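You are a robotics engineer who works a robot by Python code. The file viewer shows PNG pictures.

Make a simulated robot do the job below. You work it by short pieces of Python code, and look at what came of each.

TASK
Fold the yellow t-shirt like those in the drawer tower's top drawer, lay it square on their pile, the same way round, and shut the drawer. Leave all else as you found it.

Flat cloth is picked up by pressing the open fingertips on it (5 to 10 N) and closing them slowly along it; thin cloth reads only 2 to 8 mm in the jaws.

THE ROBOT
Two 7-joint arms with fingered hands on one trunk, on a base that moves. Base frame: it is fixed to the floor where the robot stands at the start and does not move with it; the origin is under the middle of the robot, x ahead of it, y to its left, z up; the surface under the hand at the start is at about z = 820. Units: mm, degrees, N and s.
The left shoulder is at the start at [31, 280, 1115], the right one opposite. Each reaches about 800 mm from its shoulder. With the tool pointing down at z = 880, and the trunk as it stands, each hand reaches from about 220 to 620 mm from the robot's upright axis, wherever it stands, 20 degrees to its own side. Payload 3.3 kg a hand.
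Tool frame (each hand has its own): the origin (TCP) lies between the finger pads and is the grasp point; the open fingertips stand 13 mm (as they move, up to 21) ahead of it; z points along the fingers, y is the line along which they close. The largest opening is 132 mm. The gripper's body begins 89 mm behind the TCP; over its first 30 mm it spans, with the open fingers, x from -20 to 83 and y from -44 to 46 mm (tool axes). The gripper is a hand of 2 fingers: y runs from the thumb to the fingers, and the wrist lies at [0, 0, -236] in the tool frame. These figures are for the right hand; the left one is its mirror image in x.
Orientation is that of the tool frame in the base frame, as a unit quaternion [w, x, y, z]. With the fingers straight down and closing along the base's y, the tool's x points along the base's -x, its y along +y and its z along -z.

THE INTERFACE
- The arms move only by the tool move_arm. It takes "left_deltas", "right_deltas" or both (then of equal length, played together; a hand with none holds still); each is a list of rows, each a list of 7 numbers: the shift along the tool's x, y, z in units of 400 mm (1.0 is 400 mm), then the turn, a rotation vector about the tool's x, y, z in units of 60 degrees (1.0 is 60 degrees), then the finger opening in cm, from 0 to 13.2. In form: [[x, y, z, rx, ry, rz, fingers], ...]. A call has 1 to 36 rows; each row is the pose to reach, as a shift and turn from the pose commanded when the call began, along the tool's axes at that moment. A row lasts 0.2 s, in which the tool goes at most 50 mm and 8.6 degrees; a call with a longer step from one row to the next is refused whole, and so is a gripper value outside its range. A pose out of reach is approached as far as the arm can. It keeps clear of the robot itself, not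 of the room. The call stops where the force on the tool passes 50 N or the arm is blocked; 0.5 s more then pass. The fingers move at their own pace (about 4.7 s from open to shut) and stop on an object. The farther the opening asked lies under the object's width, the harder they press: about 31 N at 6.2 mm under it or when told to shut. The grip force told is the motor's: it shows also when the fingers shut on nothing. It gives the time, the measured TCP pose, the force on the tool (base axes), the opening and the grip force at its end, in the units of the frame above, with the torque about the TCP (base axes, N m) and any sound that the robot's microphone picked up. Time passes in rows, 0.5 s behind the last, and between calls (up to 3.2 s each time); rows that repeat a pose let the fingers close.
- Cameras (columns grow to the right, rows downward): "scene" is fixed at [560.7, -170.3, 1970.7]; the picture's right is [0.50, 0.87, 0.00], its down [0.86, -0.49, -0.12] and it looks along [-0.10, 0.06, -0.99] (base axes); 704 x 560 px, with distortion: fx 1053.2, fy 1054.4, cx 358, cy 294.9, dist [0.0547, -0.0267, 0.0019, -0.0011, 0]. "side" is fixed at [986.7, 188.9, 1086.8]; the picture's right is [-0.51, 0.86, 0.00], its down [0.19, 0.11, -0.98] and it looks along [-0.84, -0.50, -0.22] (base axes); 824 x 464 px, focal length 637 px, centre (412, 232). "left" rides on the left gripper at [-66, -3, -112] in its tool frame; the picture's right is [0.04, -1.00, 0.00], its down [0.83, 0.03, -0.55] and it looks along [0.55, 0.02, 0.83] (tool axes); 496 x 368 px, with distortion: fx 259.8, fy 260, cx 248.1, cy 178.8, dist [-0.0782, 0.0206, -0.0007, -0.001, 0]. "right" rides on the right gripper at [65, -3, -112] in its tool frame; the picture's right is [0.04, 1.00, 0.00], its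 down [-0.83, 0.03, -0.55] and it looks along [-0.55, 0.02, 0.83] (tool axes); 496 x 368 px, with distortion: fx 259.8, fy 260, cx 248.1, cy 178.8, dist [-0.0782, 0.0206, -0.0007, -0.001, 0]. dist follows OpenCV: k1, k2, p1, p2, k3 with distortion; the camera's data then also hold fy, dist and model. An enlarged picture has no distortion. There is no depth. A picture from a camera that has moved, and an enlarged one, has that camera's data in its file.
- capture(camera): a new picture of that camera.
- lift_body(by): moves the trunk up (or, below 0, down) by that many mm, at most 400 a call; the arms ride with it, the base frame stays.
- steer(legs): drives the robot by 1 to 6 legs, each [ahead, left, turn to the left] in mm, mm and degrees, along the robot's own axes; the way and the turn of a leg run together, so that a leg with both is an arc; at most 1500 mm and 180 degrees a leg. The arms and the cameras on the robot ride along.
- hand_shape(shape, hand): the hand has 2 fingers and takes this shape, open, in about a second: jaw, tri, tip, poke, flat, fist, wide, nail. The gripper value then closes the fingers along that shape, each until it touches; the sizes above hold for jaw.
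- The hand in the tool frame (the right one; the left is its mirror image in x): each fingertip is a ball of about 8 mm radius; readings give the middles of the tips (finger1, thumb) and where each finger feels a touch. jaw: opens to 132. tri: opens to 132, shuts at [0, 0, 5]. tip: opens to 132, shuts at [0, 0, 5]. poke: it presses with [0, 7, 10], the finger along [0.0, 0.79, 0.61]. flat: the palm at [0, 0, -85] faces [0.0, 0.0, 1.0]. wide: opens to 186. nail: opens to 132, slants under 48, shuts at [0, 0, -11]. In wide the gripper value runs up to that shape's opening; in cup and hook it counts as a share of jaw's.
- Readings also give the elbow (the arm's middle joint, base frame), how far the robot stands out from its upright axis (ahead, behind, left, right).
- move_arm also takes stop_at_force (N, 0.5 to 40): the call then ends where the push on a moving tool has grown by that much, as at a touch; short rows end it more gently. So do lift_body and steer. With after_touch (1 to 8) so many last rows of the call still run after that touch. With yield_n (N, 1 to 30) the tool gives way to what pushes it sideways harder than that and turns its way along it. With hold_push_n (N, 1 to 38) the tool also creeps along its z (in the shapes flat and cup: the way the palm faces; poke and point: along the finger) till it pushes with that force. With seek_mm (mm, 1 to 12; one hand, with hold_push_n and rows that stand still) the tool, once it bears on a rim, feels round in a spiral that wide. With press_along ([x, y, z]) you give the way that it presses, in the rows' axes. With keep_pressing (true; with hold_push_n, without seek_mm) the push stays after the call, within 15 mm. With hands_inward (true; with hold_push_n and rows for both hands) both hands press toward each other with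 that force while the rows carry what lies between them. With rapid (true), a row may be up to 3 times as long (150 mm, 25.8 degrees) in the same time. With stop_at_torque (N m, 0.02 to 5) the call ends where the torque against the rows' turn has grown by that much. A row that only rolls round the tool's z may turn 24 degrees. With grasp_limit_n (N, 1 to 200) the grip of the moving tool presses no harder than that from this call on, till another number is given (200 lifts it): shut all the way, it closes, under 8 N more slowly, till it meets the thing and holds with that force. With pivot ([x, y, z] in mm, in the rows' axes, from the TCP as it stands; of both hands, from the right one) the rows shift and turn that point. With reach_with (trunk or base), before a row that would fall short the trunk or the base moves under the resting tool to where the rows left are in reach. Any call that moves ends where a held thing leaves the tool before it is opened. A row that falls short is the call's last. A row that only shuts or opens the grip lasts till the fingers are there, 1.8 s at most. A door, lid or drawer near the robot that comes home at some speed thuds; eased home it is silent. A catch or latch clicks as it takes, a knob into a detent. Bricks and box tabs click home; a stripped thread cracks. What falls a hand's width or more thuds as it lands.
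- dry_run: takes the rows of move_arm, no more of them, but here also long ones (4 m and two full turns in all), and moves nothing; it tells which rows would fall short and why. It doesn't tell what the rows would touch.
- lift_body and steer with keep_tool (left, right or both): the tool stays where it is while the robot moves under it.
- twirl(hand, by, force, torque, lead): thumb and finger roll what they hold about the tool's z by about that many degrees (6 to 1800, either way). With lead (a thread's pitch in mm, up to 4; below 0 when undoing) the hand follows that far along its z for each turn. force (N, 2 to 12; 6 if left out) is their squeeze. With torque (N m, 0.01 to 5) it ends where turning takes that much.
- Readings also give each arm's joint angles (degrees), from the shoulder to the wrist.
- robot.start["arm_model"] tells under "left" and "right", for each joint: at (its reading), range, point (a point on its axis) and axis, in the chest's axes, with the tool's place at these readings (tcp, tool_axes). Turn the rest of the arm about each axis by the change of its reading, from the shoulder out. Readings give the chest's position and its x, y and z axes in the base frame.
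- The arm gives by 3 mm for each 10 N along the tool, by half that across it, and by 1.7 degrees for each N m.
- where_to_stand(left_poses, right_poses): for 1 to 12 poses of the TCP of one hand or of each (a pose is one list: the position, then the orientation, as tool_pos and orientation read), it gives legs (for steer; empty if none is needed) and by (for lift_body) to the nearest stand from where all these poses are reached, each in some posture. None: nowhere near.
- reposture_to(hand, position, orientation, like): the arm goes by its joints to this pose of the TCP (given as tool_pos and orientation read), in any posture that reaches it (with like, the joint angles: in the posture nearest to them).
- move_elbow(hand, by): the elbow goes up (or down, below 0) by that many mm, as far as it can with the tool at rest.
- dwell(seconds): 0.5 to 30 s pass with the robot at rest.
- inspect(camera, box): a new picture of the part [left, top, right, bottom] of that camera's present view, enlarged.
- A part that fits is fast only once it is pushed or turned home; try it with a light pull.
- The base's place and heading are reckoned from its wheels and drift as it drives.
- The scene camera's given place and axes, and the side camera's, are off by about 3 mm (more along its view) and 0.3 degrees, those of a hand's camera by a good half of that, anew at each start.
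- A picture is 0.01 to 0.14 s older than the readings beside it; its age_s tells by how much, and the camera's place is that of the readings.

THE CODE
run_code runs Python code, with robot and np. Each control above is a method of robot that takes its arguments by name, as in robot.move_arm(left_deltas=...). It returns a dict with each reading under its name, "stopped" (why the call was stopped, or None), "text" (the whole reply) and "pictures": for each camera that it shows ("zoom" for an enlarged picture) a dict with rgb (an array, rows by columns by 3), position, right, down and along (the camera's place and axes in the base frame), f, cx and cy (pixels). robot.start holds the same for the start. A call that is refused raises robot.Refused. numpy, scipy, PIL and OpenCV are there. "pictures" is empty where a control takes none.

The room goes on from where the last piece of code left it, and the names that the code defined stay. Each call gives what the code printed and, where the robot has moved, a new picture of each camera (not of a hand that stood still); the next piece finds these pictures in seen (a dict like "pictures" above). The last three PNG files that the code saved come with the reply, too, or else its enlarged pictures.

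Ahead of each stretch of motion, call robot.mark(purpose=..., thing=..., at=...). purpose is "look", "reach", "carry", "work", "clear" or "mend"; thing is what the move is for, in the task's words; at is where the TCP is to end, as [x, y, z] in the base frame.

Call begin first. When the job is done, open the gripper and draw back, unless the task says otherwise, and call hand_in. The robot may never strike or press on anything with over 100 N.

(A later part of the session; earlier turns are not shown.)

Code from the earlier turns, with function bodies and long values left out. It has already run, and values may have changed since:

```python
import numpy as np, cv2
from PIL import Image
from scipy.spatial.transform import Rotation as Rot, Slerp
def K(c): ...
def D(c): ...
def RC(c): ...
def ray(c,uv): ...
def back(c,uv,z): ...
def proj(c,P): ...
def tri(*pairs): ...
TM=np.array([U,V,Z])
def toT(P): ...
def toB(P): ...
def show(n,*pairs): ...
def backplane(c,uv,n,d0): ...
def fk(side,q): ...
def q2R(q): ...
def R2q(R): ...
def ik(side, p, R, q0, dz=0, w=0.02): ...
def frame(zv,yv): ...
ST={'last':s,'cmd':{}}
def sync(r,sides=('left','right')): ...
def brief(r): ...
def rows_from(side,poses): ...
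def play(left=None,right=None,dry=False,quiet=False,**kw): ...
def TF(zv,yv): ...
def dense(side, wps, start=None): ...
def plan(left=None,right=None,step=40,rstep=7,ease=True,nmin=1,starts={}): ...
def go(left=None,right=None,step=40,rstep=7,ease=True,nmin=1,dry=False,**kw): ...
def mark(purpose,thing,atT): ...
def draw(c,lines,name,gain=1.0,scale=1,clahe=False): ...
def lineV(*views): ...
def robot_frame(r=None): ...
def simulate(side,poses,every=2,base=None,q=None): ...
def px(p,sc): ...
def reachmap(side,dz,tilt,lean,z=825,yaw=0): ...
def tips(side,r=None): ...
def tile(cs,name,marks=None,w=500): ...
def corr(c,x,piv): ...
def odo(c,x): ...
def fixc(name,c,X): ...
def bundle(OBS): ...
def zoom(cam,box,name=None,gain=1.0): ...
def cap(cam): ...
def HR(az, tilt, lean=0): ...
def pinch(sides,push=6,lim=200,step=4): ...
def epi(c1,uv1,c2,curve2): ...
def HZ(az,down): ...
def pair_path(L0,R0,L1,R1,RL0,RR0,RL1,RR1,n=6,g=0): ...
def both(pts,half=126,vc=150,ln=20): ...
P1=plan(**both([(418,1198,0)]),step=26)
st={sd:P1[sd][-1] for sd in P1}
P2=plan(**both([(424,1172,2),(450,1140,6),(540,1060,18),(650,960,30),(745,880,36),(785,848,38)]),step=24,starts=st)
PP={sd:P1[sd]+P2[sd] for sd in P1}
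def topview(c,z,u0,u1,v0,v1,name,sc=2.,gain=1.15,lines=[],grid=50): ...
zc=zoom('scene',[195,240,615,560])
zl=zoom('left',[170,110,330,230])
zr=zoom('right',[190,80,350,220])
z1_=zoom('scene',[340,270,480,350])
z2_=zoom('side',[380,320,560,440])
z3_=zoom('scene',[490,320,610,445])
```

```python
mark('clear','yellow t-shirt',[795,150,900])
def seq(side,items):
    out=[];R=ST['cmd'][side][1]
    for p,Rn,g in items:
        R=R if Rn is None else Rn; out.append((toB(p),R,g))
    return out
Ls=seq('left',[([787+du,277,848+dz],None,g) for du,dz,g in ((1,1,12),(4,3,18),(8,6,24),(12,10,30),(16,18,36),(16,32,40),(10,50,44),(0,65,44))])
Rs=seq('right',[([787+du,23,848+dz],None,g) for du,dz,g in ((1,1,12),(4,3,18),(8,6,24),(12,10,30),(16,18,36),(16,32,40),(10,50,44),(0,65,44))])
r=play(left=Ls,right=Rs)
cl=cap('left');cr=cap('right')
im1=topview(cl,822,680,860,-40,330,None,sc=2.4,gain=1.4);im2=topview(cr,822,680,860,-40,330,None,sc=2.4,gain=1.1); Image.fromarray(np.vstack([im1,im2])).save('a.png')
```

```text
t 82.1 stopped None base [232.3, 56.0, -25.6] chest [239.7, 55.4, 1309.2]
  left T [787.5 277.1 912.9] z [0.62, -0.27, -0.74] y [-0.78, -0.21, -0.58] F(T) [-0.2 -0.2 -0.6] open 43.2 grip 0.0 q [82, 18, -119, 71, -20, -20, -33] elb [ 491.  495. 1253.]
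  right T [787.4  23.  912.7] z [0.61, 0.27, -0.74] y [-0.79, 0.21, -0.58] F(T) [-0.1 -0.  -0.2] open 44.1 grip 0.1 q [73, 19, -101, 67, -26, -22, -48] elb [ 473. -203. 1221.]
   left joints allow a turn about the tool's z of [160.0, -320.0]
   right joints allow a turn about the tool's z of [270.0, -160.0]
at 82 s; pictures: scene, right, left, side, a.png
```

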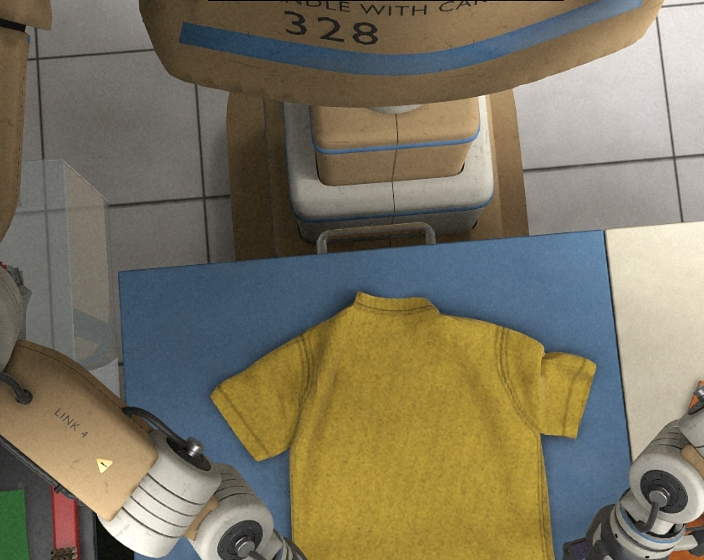

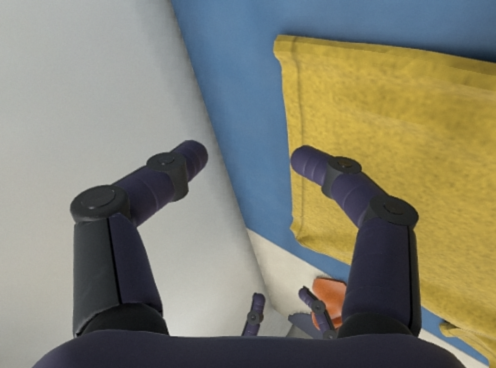

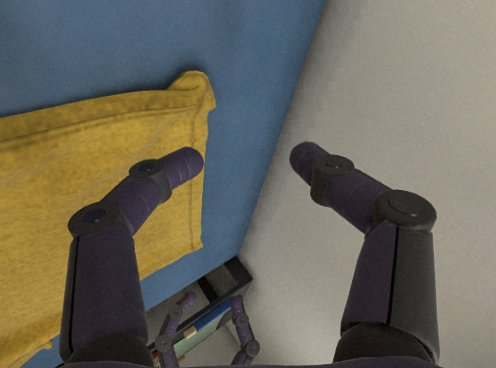

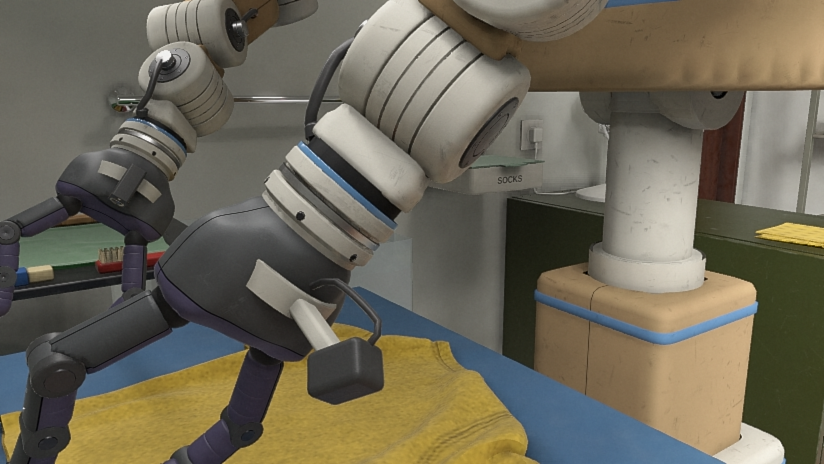

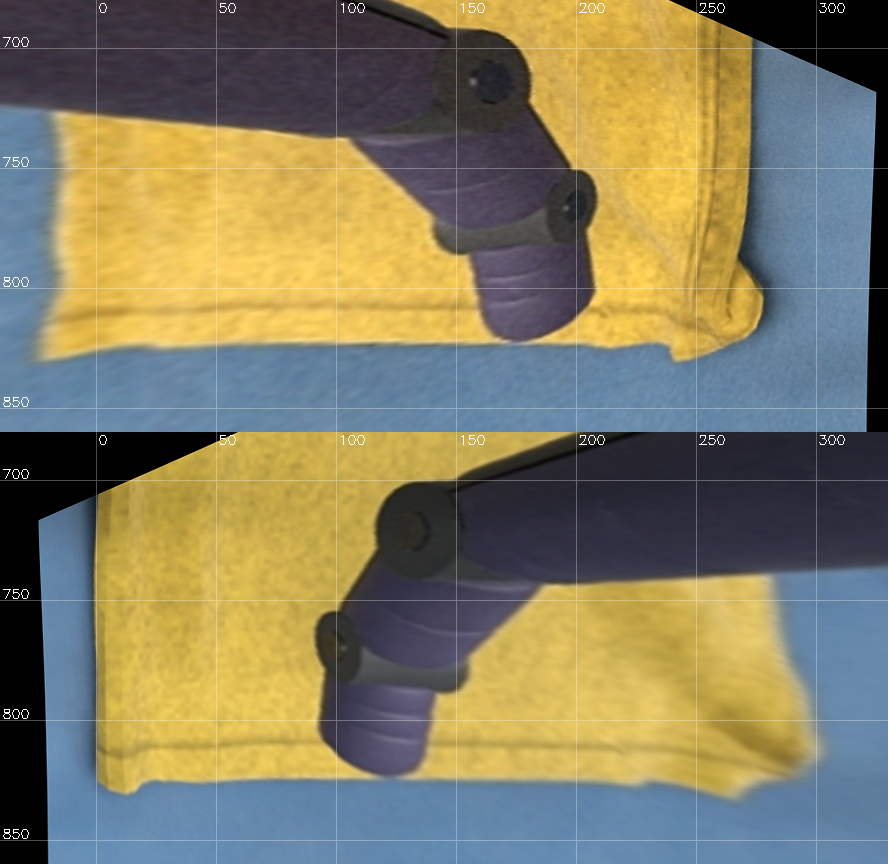

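```python
zl=zoom('left',[140,55,240,135]); draw(zl,[],'a.png',gain=1.6,scale=2)
zr=zoom('right',[275,205,345,265]); draw(zr,[],'b.png',gain=1.2,scale=2)
zr2=zoom('right',[255,20,345,90]); draw(zr2,[],'c.png',gain=1.2,scale=2)
```

```text
at 82 s; pictures: a.png, b.png, c.png
```

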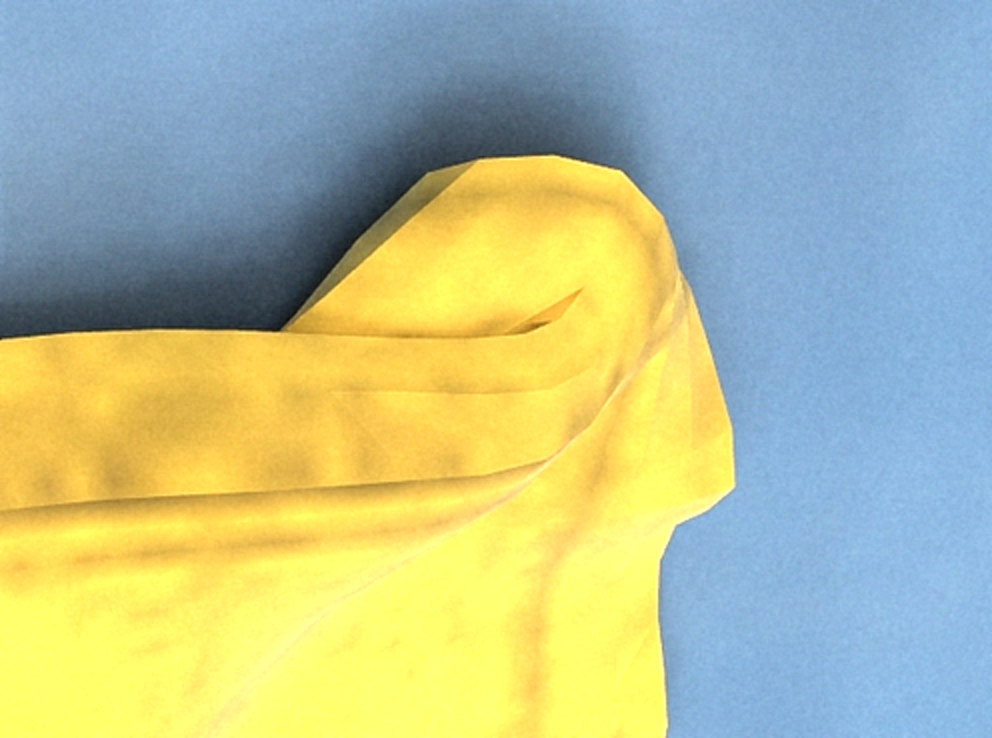

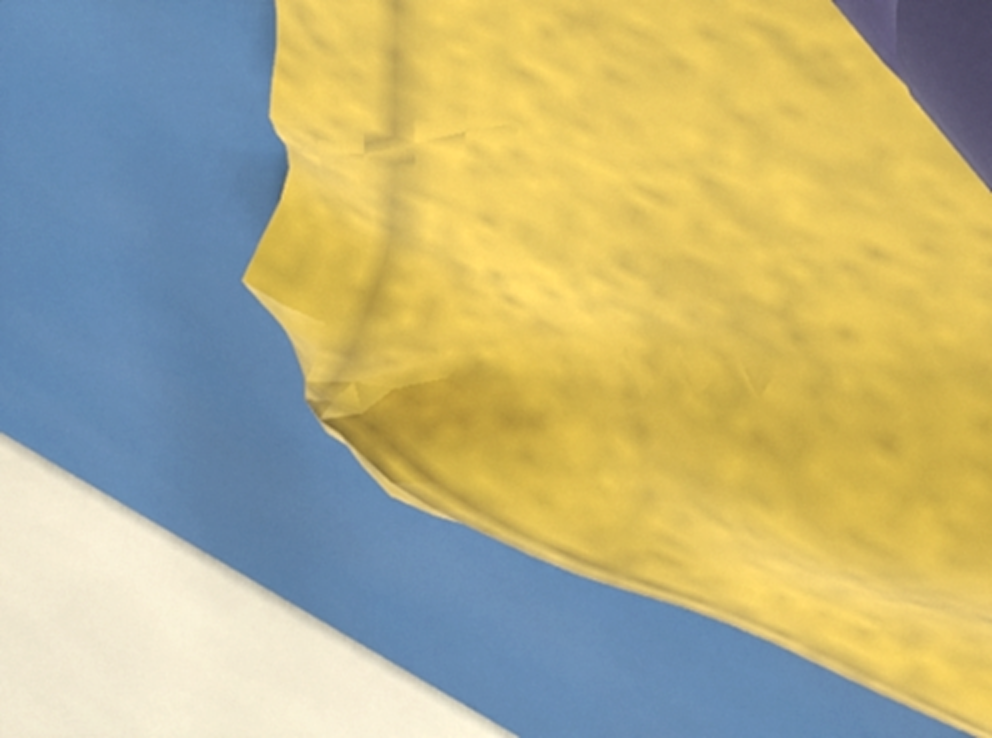

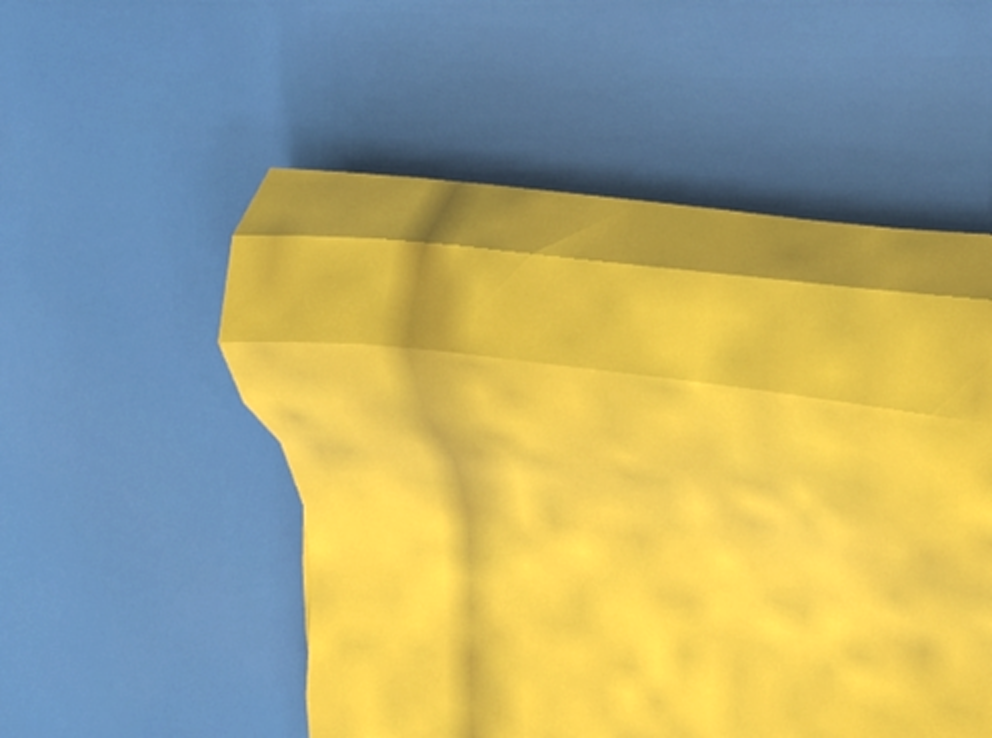

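```python
def OR(side,az,tilt=0,roll=0,cam='near'):
    # az: bearing of the 'forward' direction (closing line is square to it); roll>0 points the tool to the left
    R0=frame([0,0,-1],[0,1,0]) if (side=='right')==(cam=='near') else frame([0,0,-1],[0,-1,0])
    return TM.T@Rot.from_euler('z',az,degrees=True).as_matrix()@Rot.from_euler('x',roll,degrees=True).as_matrix()@Rot.from_euler('y',-tilt,degrees=True).as_matrix()@R0
zc=zoom('scene',[195,240,615,560]); topview(zc,823,380,760,-100,400,'a.png',sc=2.4,lines=[[(572,317)],[(563,-45)]])
RLs=OR('left',-22,10);RRs=OR('right',31,10)
GL=np.array([572,317,842.]);GR=np.array([563,-45,842.])
mark('reach','yellow t-shirt',GL)
P=plan(left=[(GL+[5,0,45],RLs,34),(GL,None,34)],right=[(GR+[5,0,45],RRs,34),(GR,None,34)],step=35)
simulate('left',P['left'],50);simulate('right',P['right'],50)
r=play(**P)
```

```text
0 [768. 281. 913.] [  85.   22. -117.   80.  -24.  -25.  -29.] 0.0 elb [ 502.  510. 1255.]
12 [572. 317. 842.] [  76.   24. -106.   96.  -61.  -25.   47.] 0.0 elb [ 489.  521. 1220.]
0 [767.  16. 913.] [  75.   23. -100.   77.  -30.  -28.  -43.] 0.0 elb [ 481. -224. 1218.]
12 [563. -45. 842.] [ 67.  30. -92.  97. -67. -29.  28.] 0.0 elb [ 455. -259. 1191.]
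t 85.8 stopped None base [232.3, 56.0, -25.6] chest [238.9, 55.5, 1308.8]
  left T [572.3 317.2 841.9] z [0.16, -0.07, -0.98] y [-0.38, -0.93, 0.0] F(T) [-0.1  0.  -0.2] open 33.3 grip 0.0 q [73, 24, -104, 94, -62, -25, 44] elb [ 476.  520. 1219.]
  right T [562.7 -45.2 841.9] z [0.15, 0.09, -0.98] y [-0.52, 0.85, 0.0] F(T) [ 0.2 -0.2 -0.2] open 33.9 grip 0.1 q [66, 30, -94, 95, -65, -27, 26] elb [ 445. -256. 1199.]
   left joints allow a turn about the tool's z of [230.0, -140.0]
   right joints allow a turn about the tool's z of [150.0, -220.0]
at 86 s; pictures: scene, right, left, side, a.png
```

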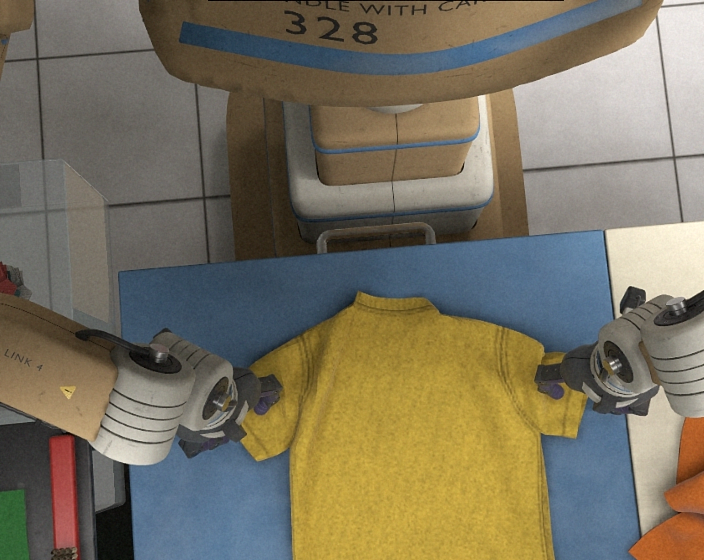

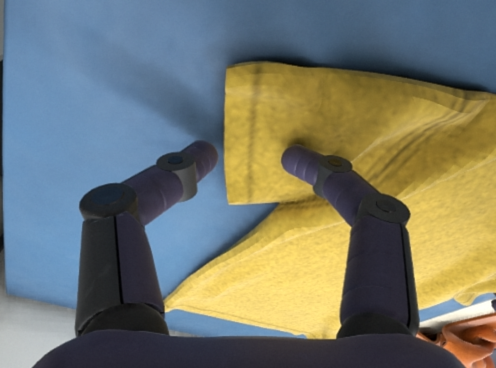

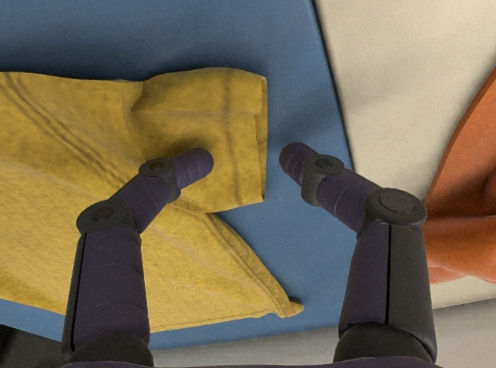

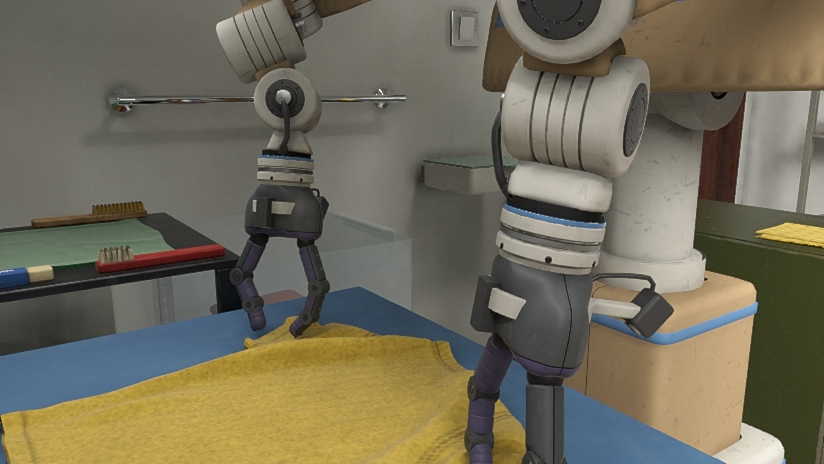

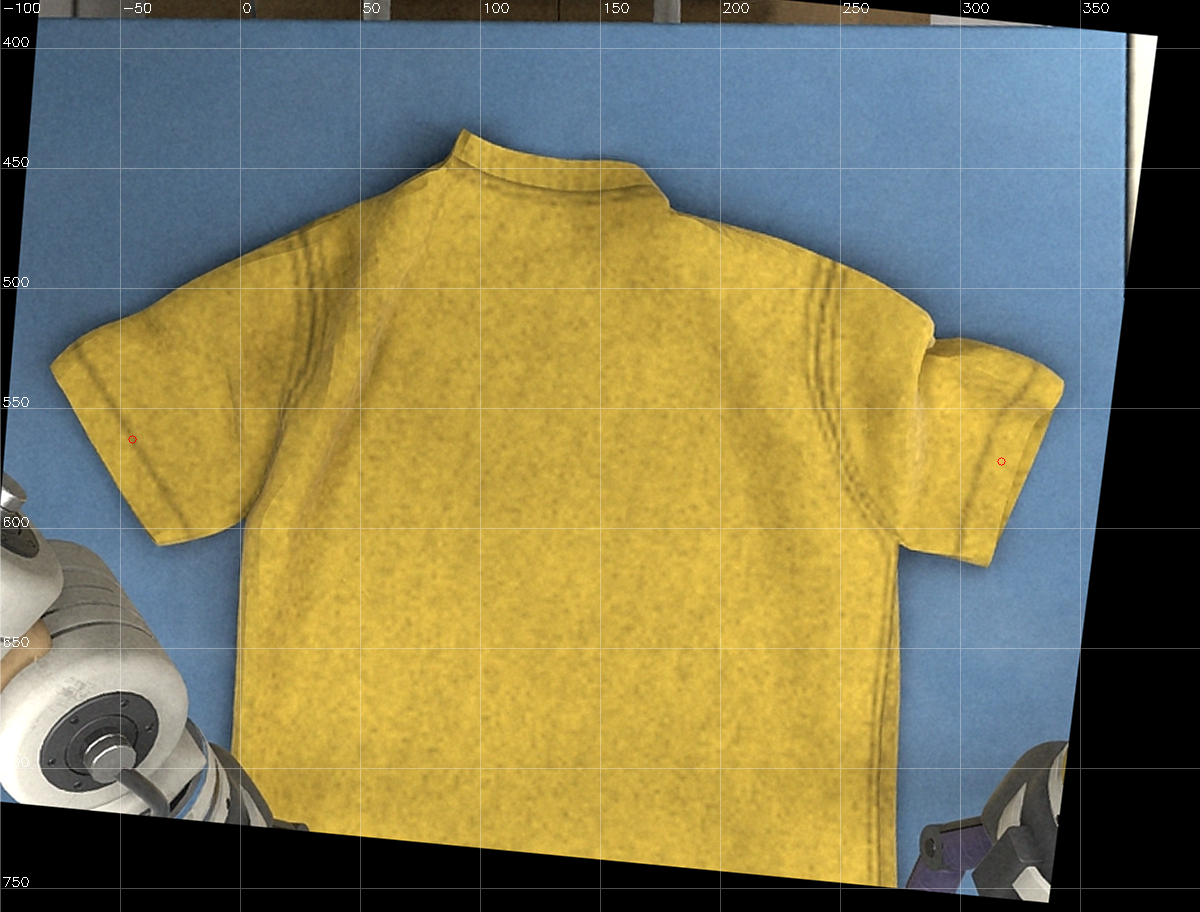

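```python
def pinch(sides,push=6,wait=5,step=4,along=None):
    a={}
    gs={sd:list(np.arange(ST['cmd'][sd][2]-step,11,-step)) for sd in sides}; n=max(len(g) for g in gs.values())
    for sd in sides:
        p,R,g=ST['cmd'][sd]; sq=[g]*(wait+n-len(gs[sd]))+gs[sd]+[0,0]
        a[sd]=[(p,R,x) for x in sq]
    kw={}
    if along is not None: kw['press_along']=[float(x) for x in ST['cmd'][sides[0]][1].T@toB(along)]
    r=play(**a,hold_push_n=push,**kw)
    for sd in sides: ST['cmd'][sd][2]=0
    return r
mark('work','yellow t-shirt',GL-[0,0,9])
r=pinch(['left','right'])
zl=zoom('left',[150,70,350,230]); draw(zl,[],'a.png',gain=1.3,scale=1.6)
zr=zoom('right',[150,70,350,230]); draw(zr,[],'b.png',gain=1.1,scale=1.6)
```

```text
left off by 7.2
right off by 8.0
t 91.1 stopped None base [232.3, 55.9, -25.6] chest [238.1, 55.7, 1308.7]
  left T [574.6 315.9 835.4] z [0.16, -0.07, -0.98] y [-0.38, -0.92, 0.0] F(T) [-0.8 -0.2  5.7] open 0.0 grip 31.3 q [72, 23, -104, 92, -61, -25, 43] elb [ 475.  517. 1215.]
  right T [565.1 -43.9 834.4] z [0.15, 0.09, -0.98] y [-0.52, 0.85, 0.0] F(T) [ 0.4 -0.2  2.9] open 0.0 grip 31.3 q [65, 30, -94, 93, -64, -27, 25] elb [ 444. -253. 1195.]
   left_mean force [-0.32, 0.36, 5.14]
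   left_touch [None, [-4.7, -12.2, 15.2]]
   right_mean force [-0.69, -0.51, 5.12]
   left joints allow a turn about the tool's z of [230.0, -140.0]
   right joints allow a turn about the tool's z of [160.0, -220.0]
at 91 s; pictures: scene, right, left, side, a.png, b.png
```

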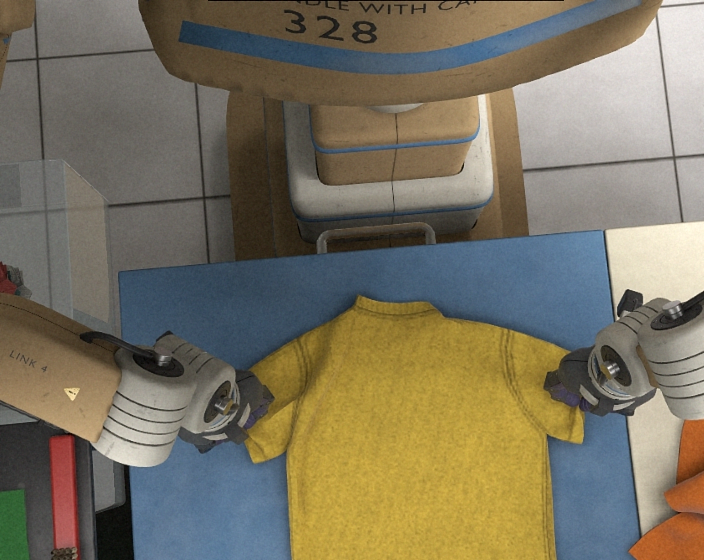

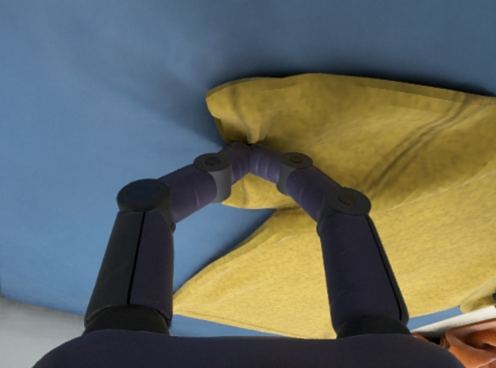

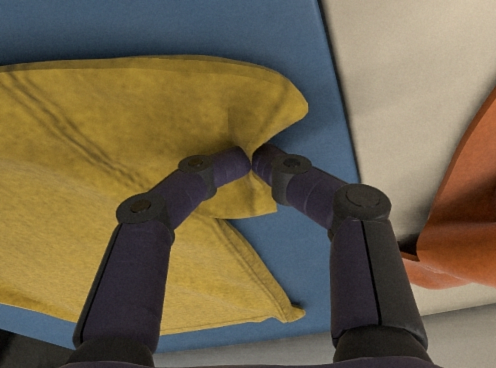

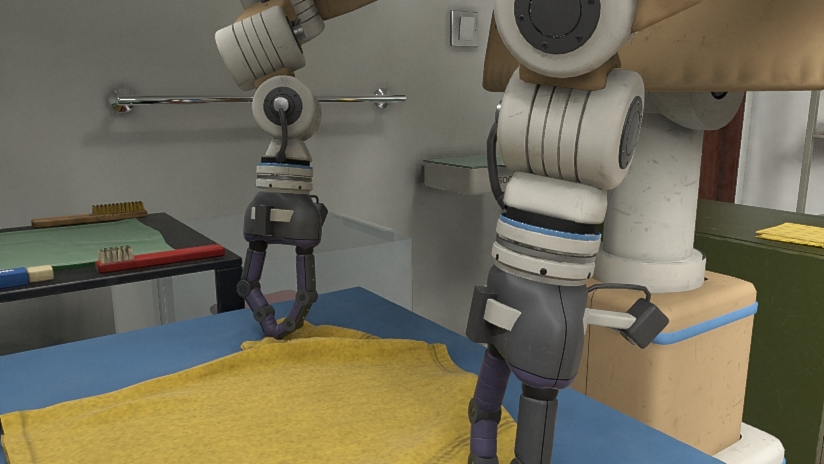

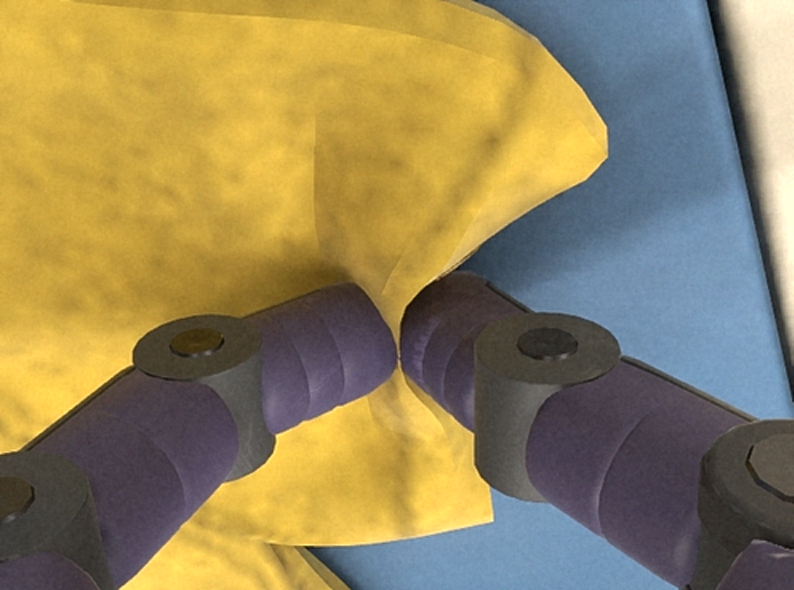

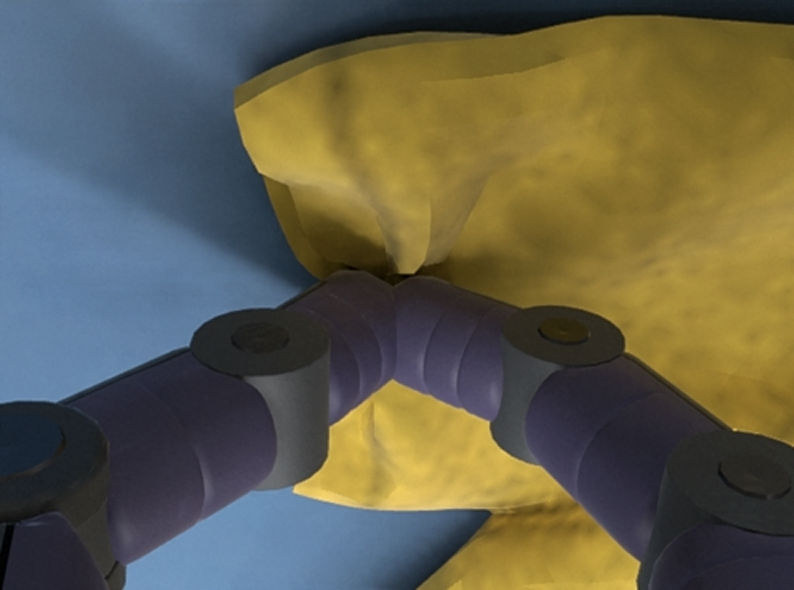

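```python
zc=zoom('scene',[195,240,615,560]); topview(zc,823,380,760,-100,400,'a.png',sc=2.4)
mark('work','yellow t-shirt',[573,132,848])
r=go(left=[([575,304,866],OR('left',-18,10),0),([575,265,900],OR('left',-10,10),0)],step=16)
```

```text
t 93.3 stopped None base [232.3, 56.0, -25.6] chest [238.6, 55.2, 1309.0]
  left T [574.8 265.4 898.1] z [0.17, -0.03, -0.98] y [-0.17, -0.99, -0.0] F(T) [ 0.  -0.1  0. ] open 0.0 grip 13.6 q [81, 13, -104, 95, -72, -20, 72] elb [ 498.  465. 1258.]
  right T [565.1 -44.1 834.4] z [0.15, 0.09, -0.98] y [-0.52, 0.85, 0.0] F(T) [0.  0.  3.6] open 0.0 grip 30.9 q [65, 30, -94, 93, -64, -27, 25] elb [ 444. -253. 1195.]
   left joints allow a turn about the tool's z of [260.0, -100.0]
at 93 s; pictures: scene, left, side, a.png
```

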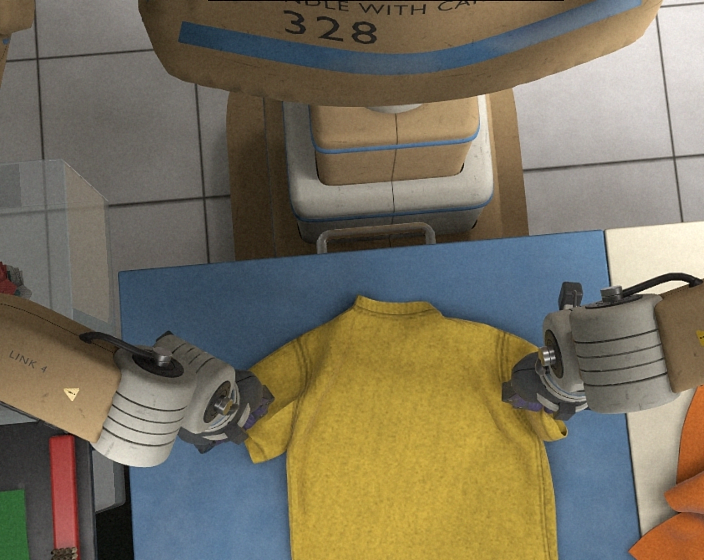

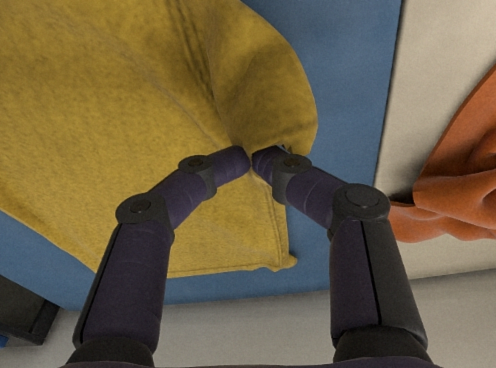

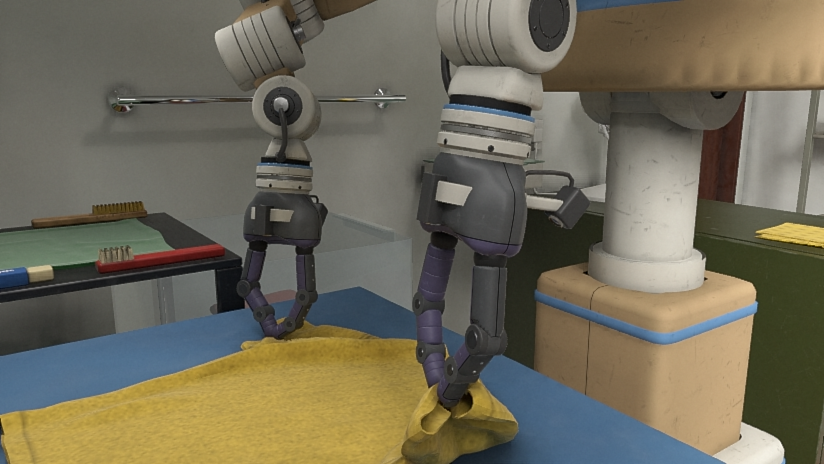

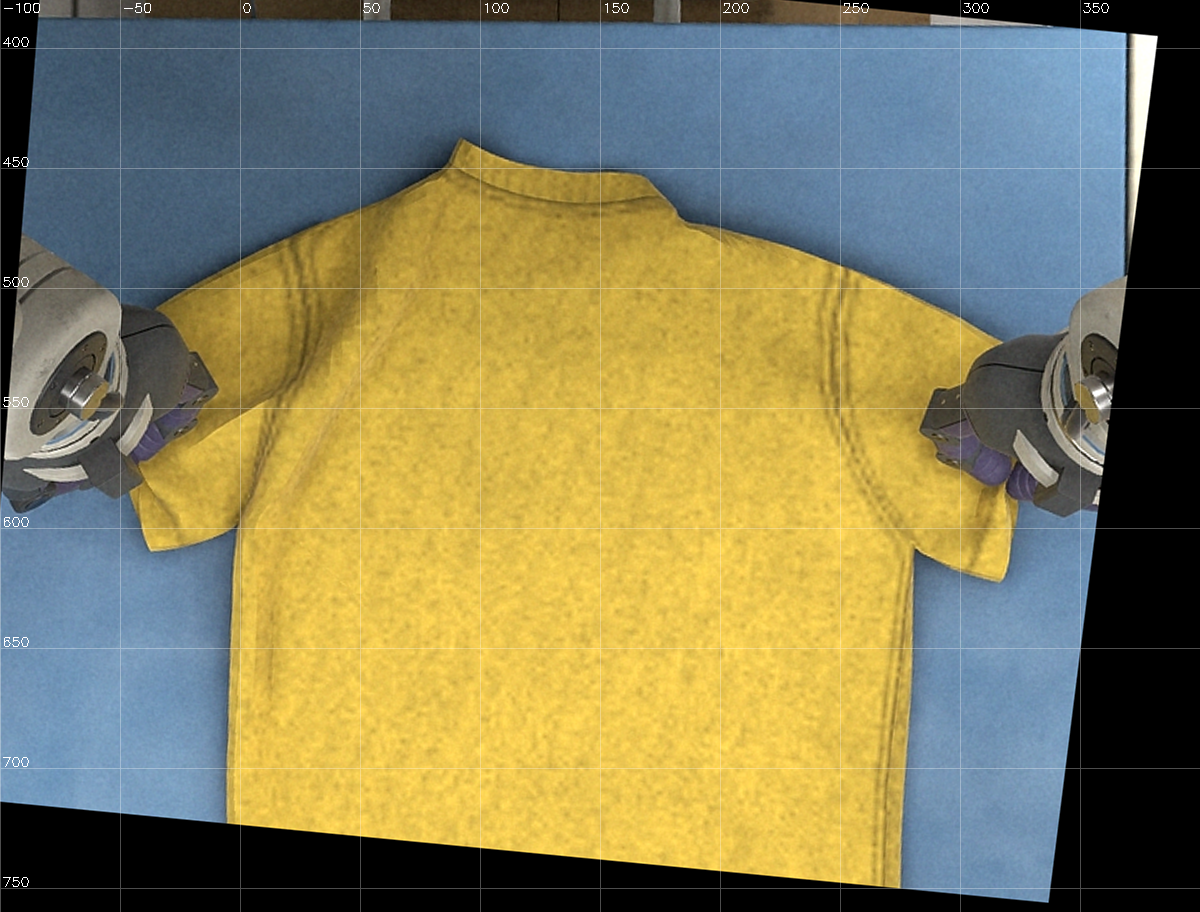

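```python
r=go(left=[([574,215,912],OR('left',2,10),0),([572,165,892],OR('left',13,10,-3),0),([570,130,856],OR('left',22,10,-5),0)],step=16)
zc=zoom('scene',[195,240,615,560]); topview(zc,828,380,760,-100,400,'a.png',sc=2.4)
zs=zoom('side',[150,290,560,464]); draw(zs,[],'b.png',gain=1.2,scale=1.3)
```

```text
t 96.9 stopped None base [232.3, 55.9, -25.6] chest [238.0, 54.4, 1308.9]
  left T [570.  130.2 854.2] z [0.19, -0.02, -0.98] y [0.37, -0.92, 0.09] F(T) [-0.3  0.1 -0.1] open 0.0 grip 14.2 q [72, -16, -104, 59, -70, -22, 97] elb [ 467.  323. 1217.]
  right T [565.1 -44.3 834.4] z [0.15, 0.09, -0.98] y [-0.52, 0.85, 0.0] F(T) [0.  0.4 3.7] open 0.0 grip 31.0 q [65, 30, -94, 93, -64, -27, 25] elb [ 444. -253. 1195.]
   left joints allow a turn about the tool's z of [10.0, -90.0]
at 97 s; pictures: scene, left, side, a.png, b.png
```

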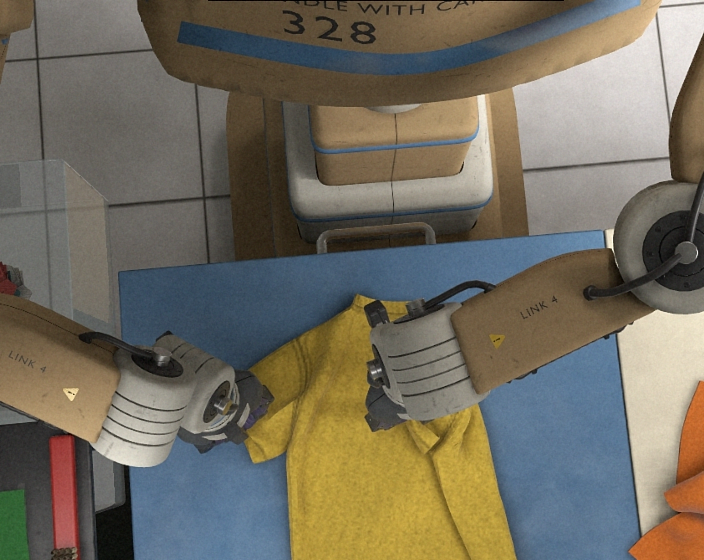

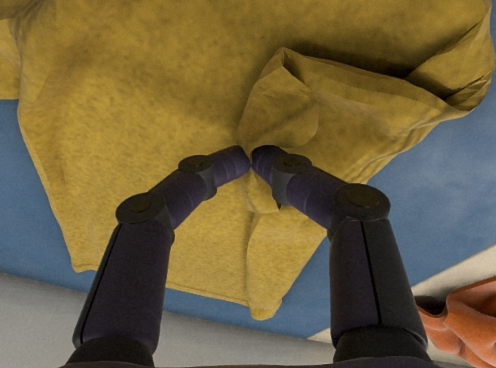

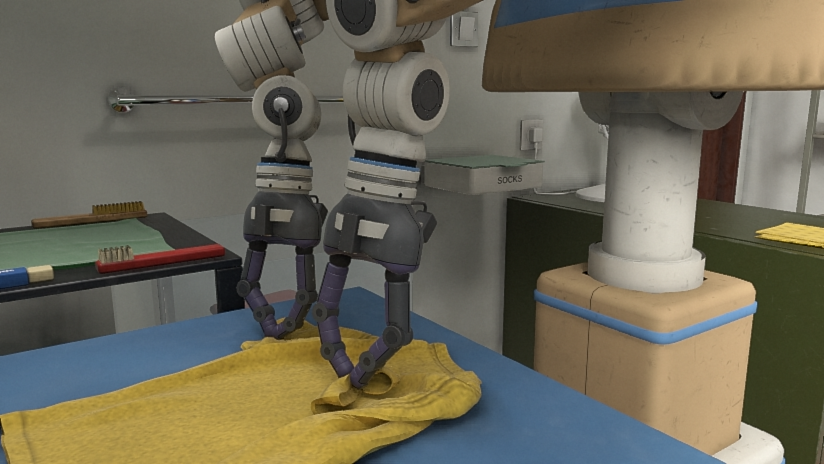

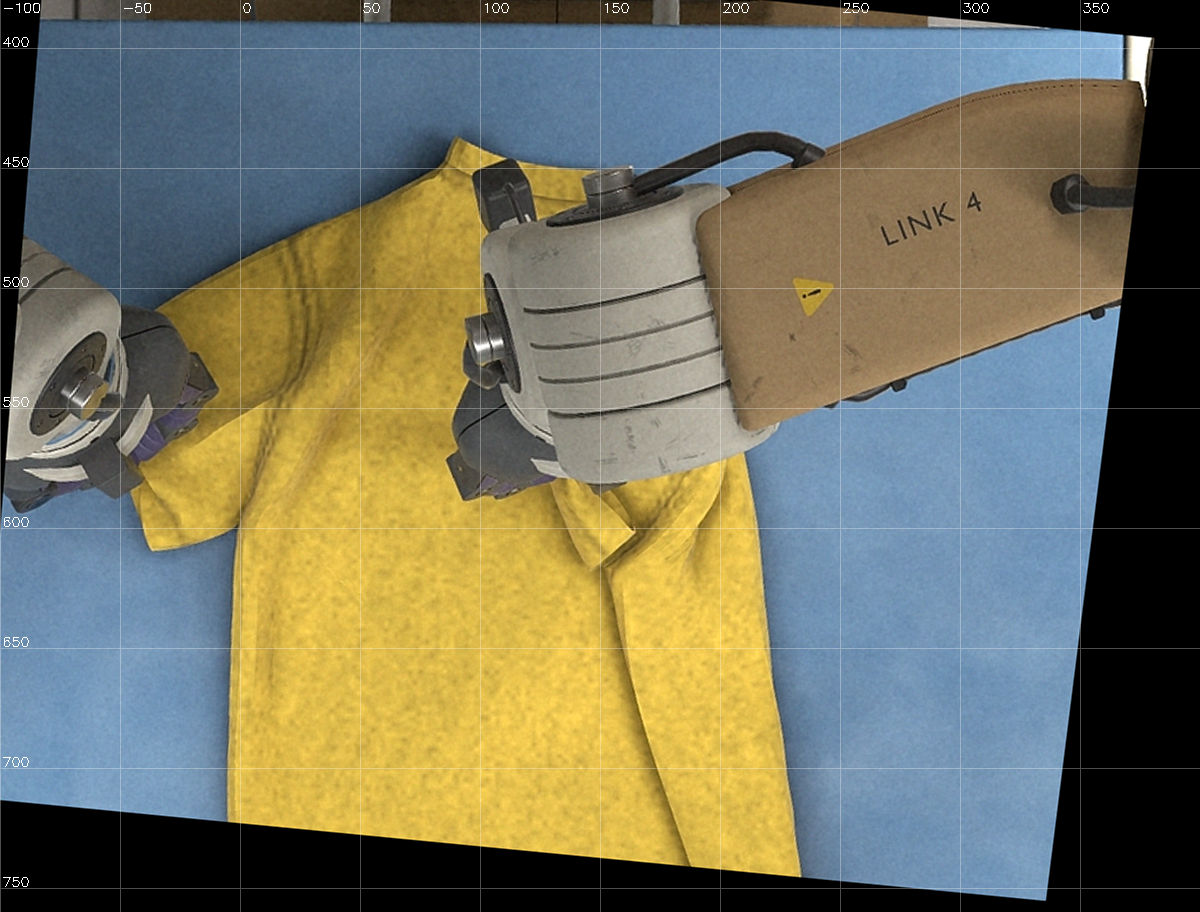

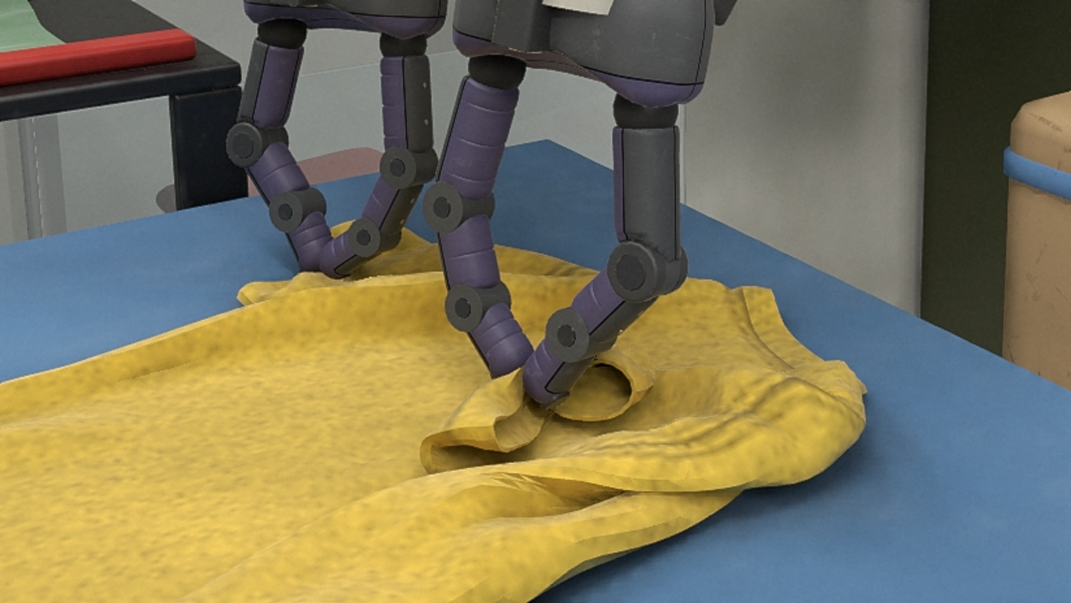

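```python
cl=cap('left'); topview(cl,832,430,860,-30,330,'a.png',sc=2.2,gain=1.5)
zl=zoom('left',[220,0,496,230]); draw(zl,[],'b.png',gain=1.6,scale=2)
```

```text
at 97 s; pictures: a.png, b.png
```

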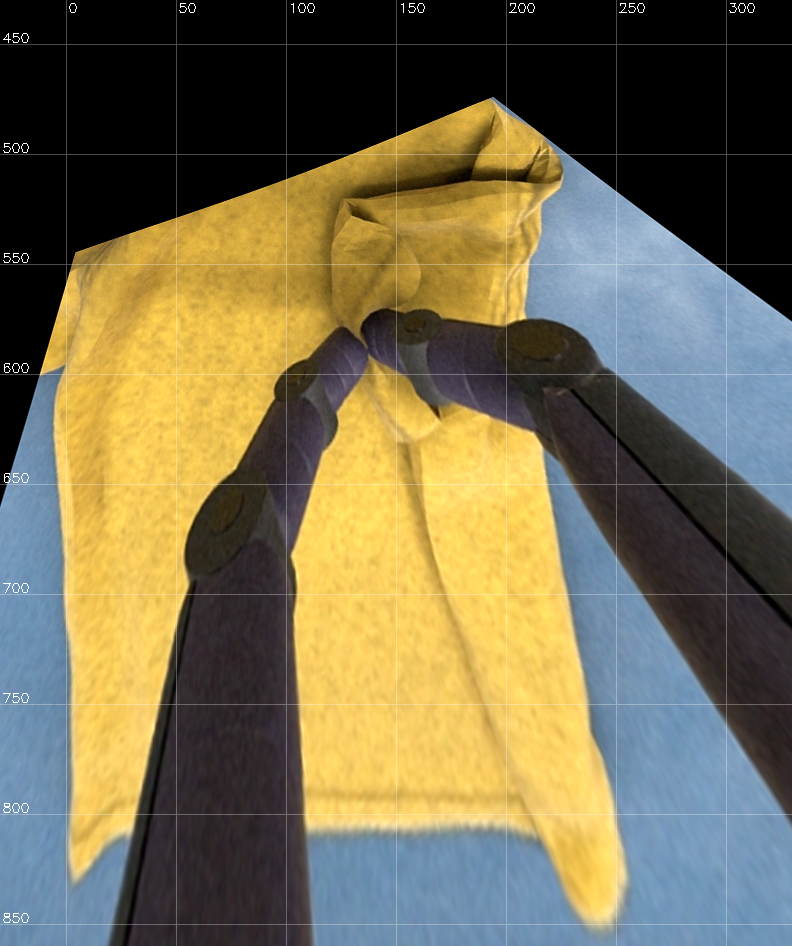

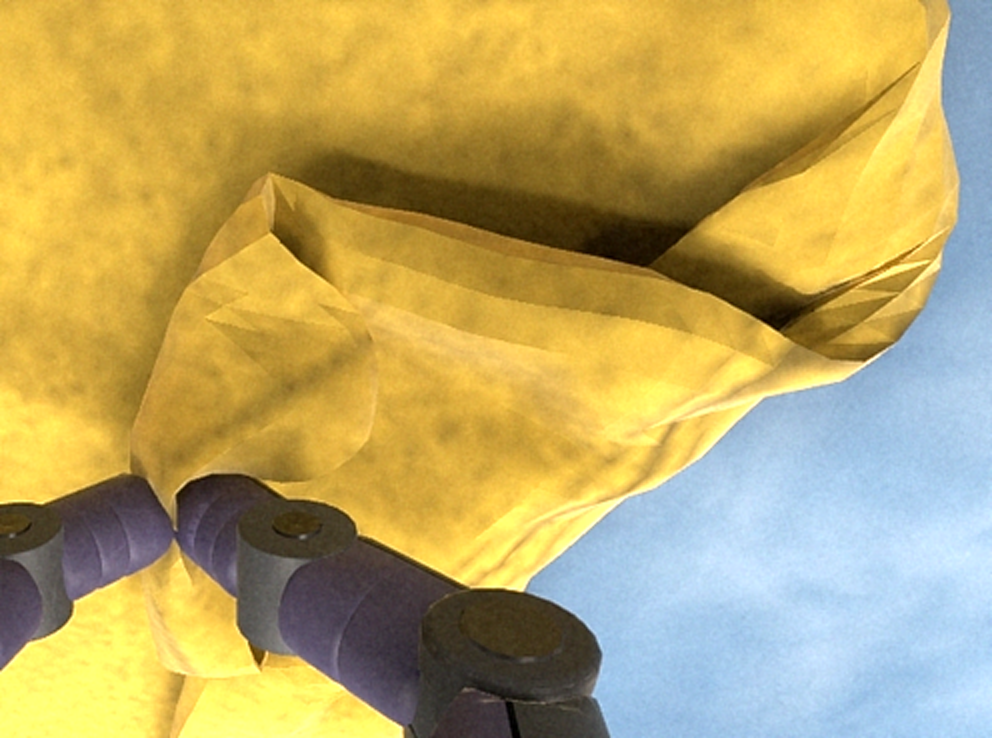

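```python
mark('clear','yellow t-shirt',[690,270,915])
Ls=seq('left',[([573,136,854],None,0),([575,141,852],None,0),([575,142,852],None,14),([575,142,853],None,22),([575,142,858],None,28),([575,142,872],None,34),([577,146,892],None,34)])
P=plan(left=[([620,200,915],OR('left',12,20),34),([700,262,905],OR('left',4,32),34)],step=35,starts={'left':Ls[-1]})
r=play(left=Ls+P['left'])
zc=zoom('scene',[195,240,615,560]); topview(zc,828,380,760,-100,400,'a.png',sc=2.4)
```

```text
t 100.4 stopped None base [232.3, 55.9, -25.6] chest [238.7, 55.1, 1309.2]
  left T [699.6 264.1 903.9] z [0.53, 0.04, -0.85] y [0.07, -1.0, -0.0] F(T) [-0.  -0.2 -0.4] open 34.2 grip 0.0 q [85, 5, -117, 79, -56, -32, 79] elb [ 501.  426. 1269.]
  right T [565.  -44.3 834.4] z [0.15, 0.09, -0.98] y [-0.52, 0.85, 0.0] F(T) [ 0.5 -0.6  3.7] open 0.0 grip 30.7 q [65, 30, -94, 93, -64, -27, 25] elb [ 444. -253. 1195.]
   left joints allow a turn about the tool's z of [270.0, -260.0]
at 100 s; pictures: scene, left, side, a.png
```

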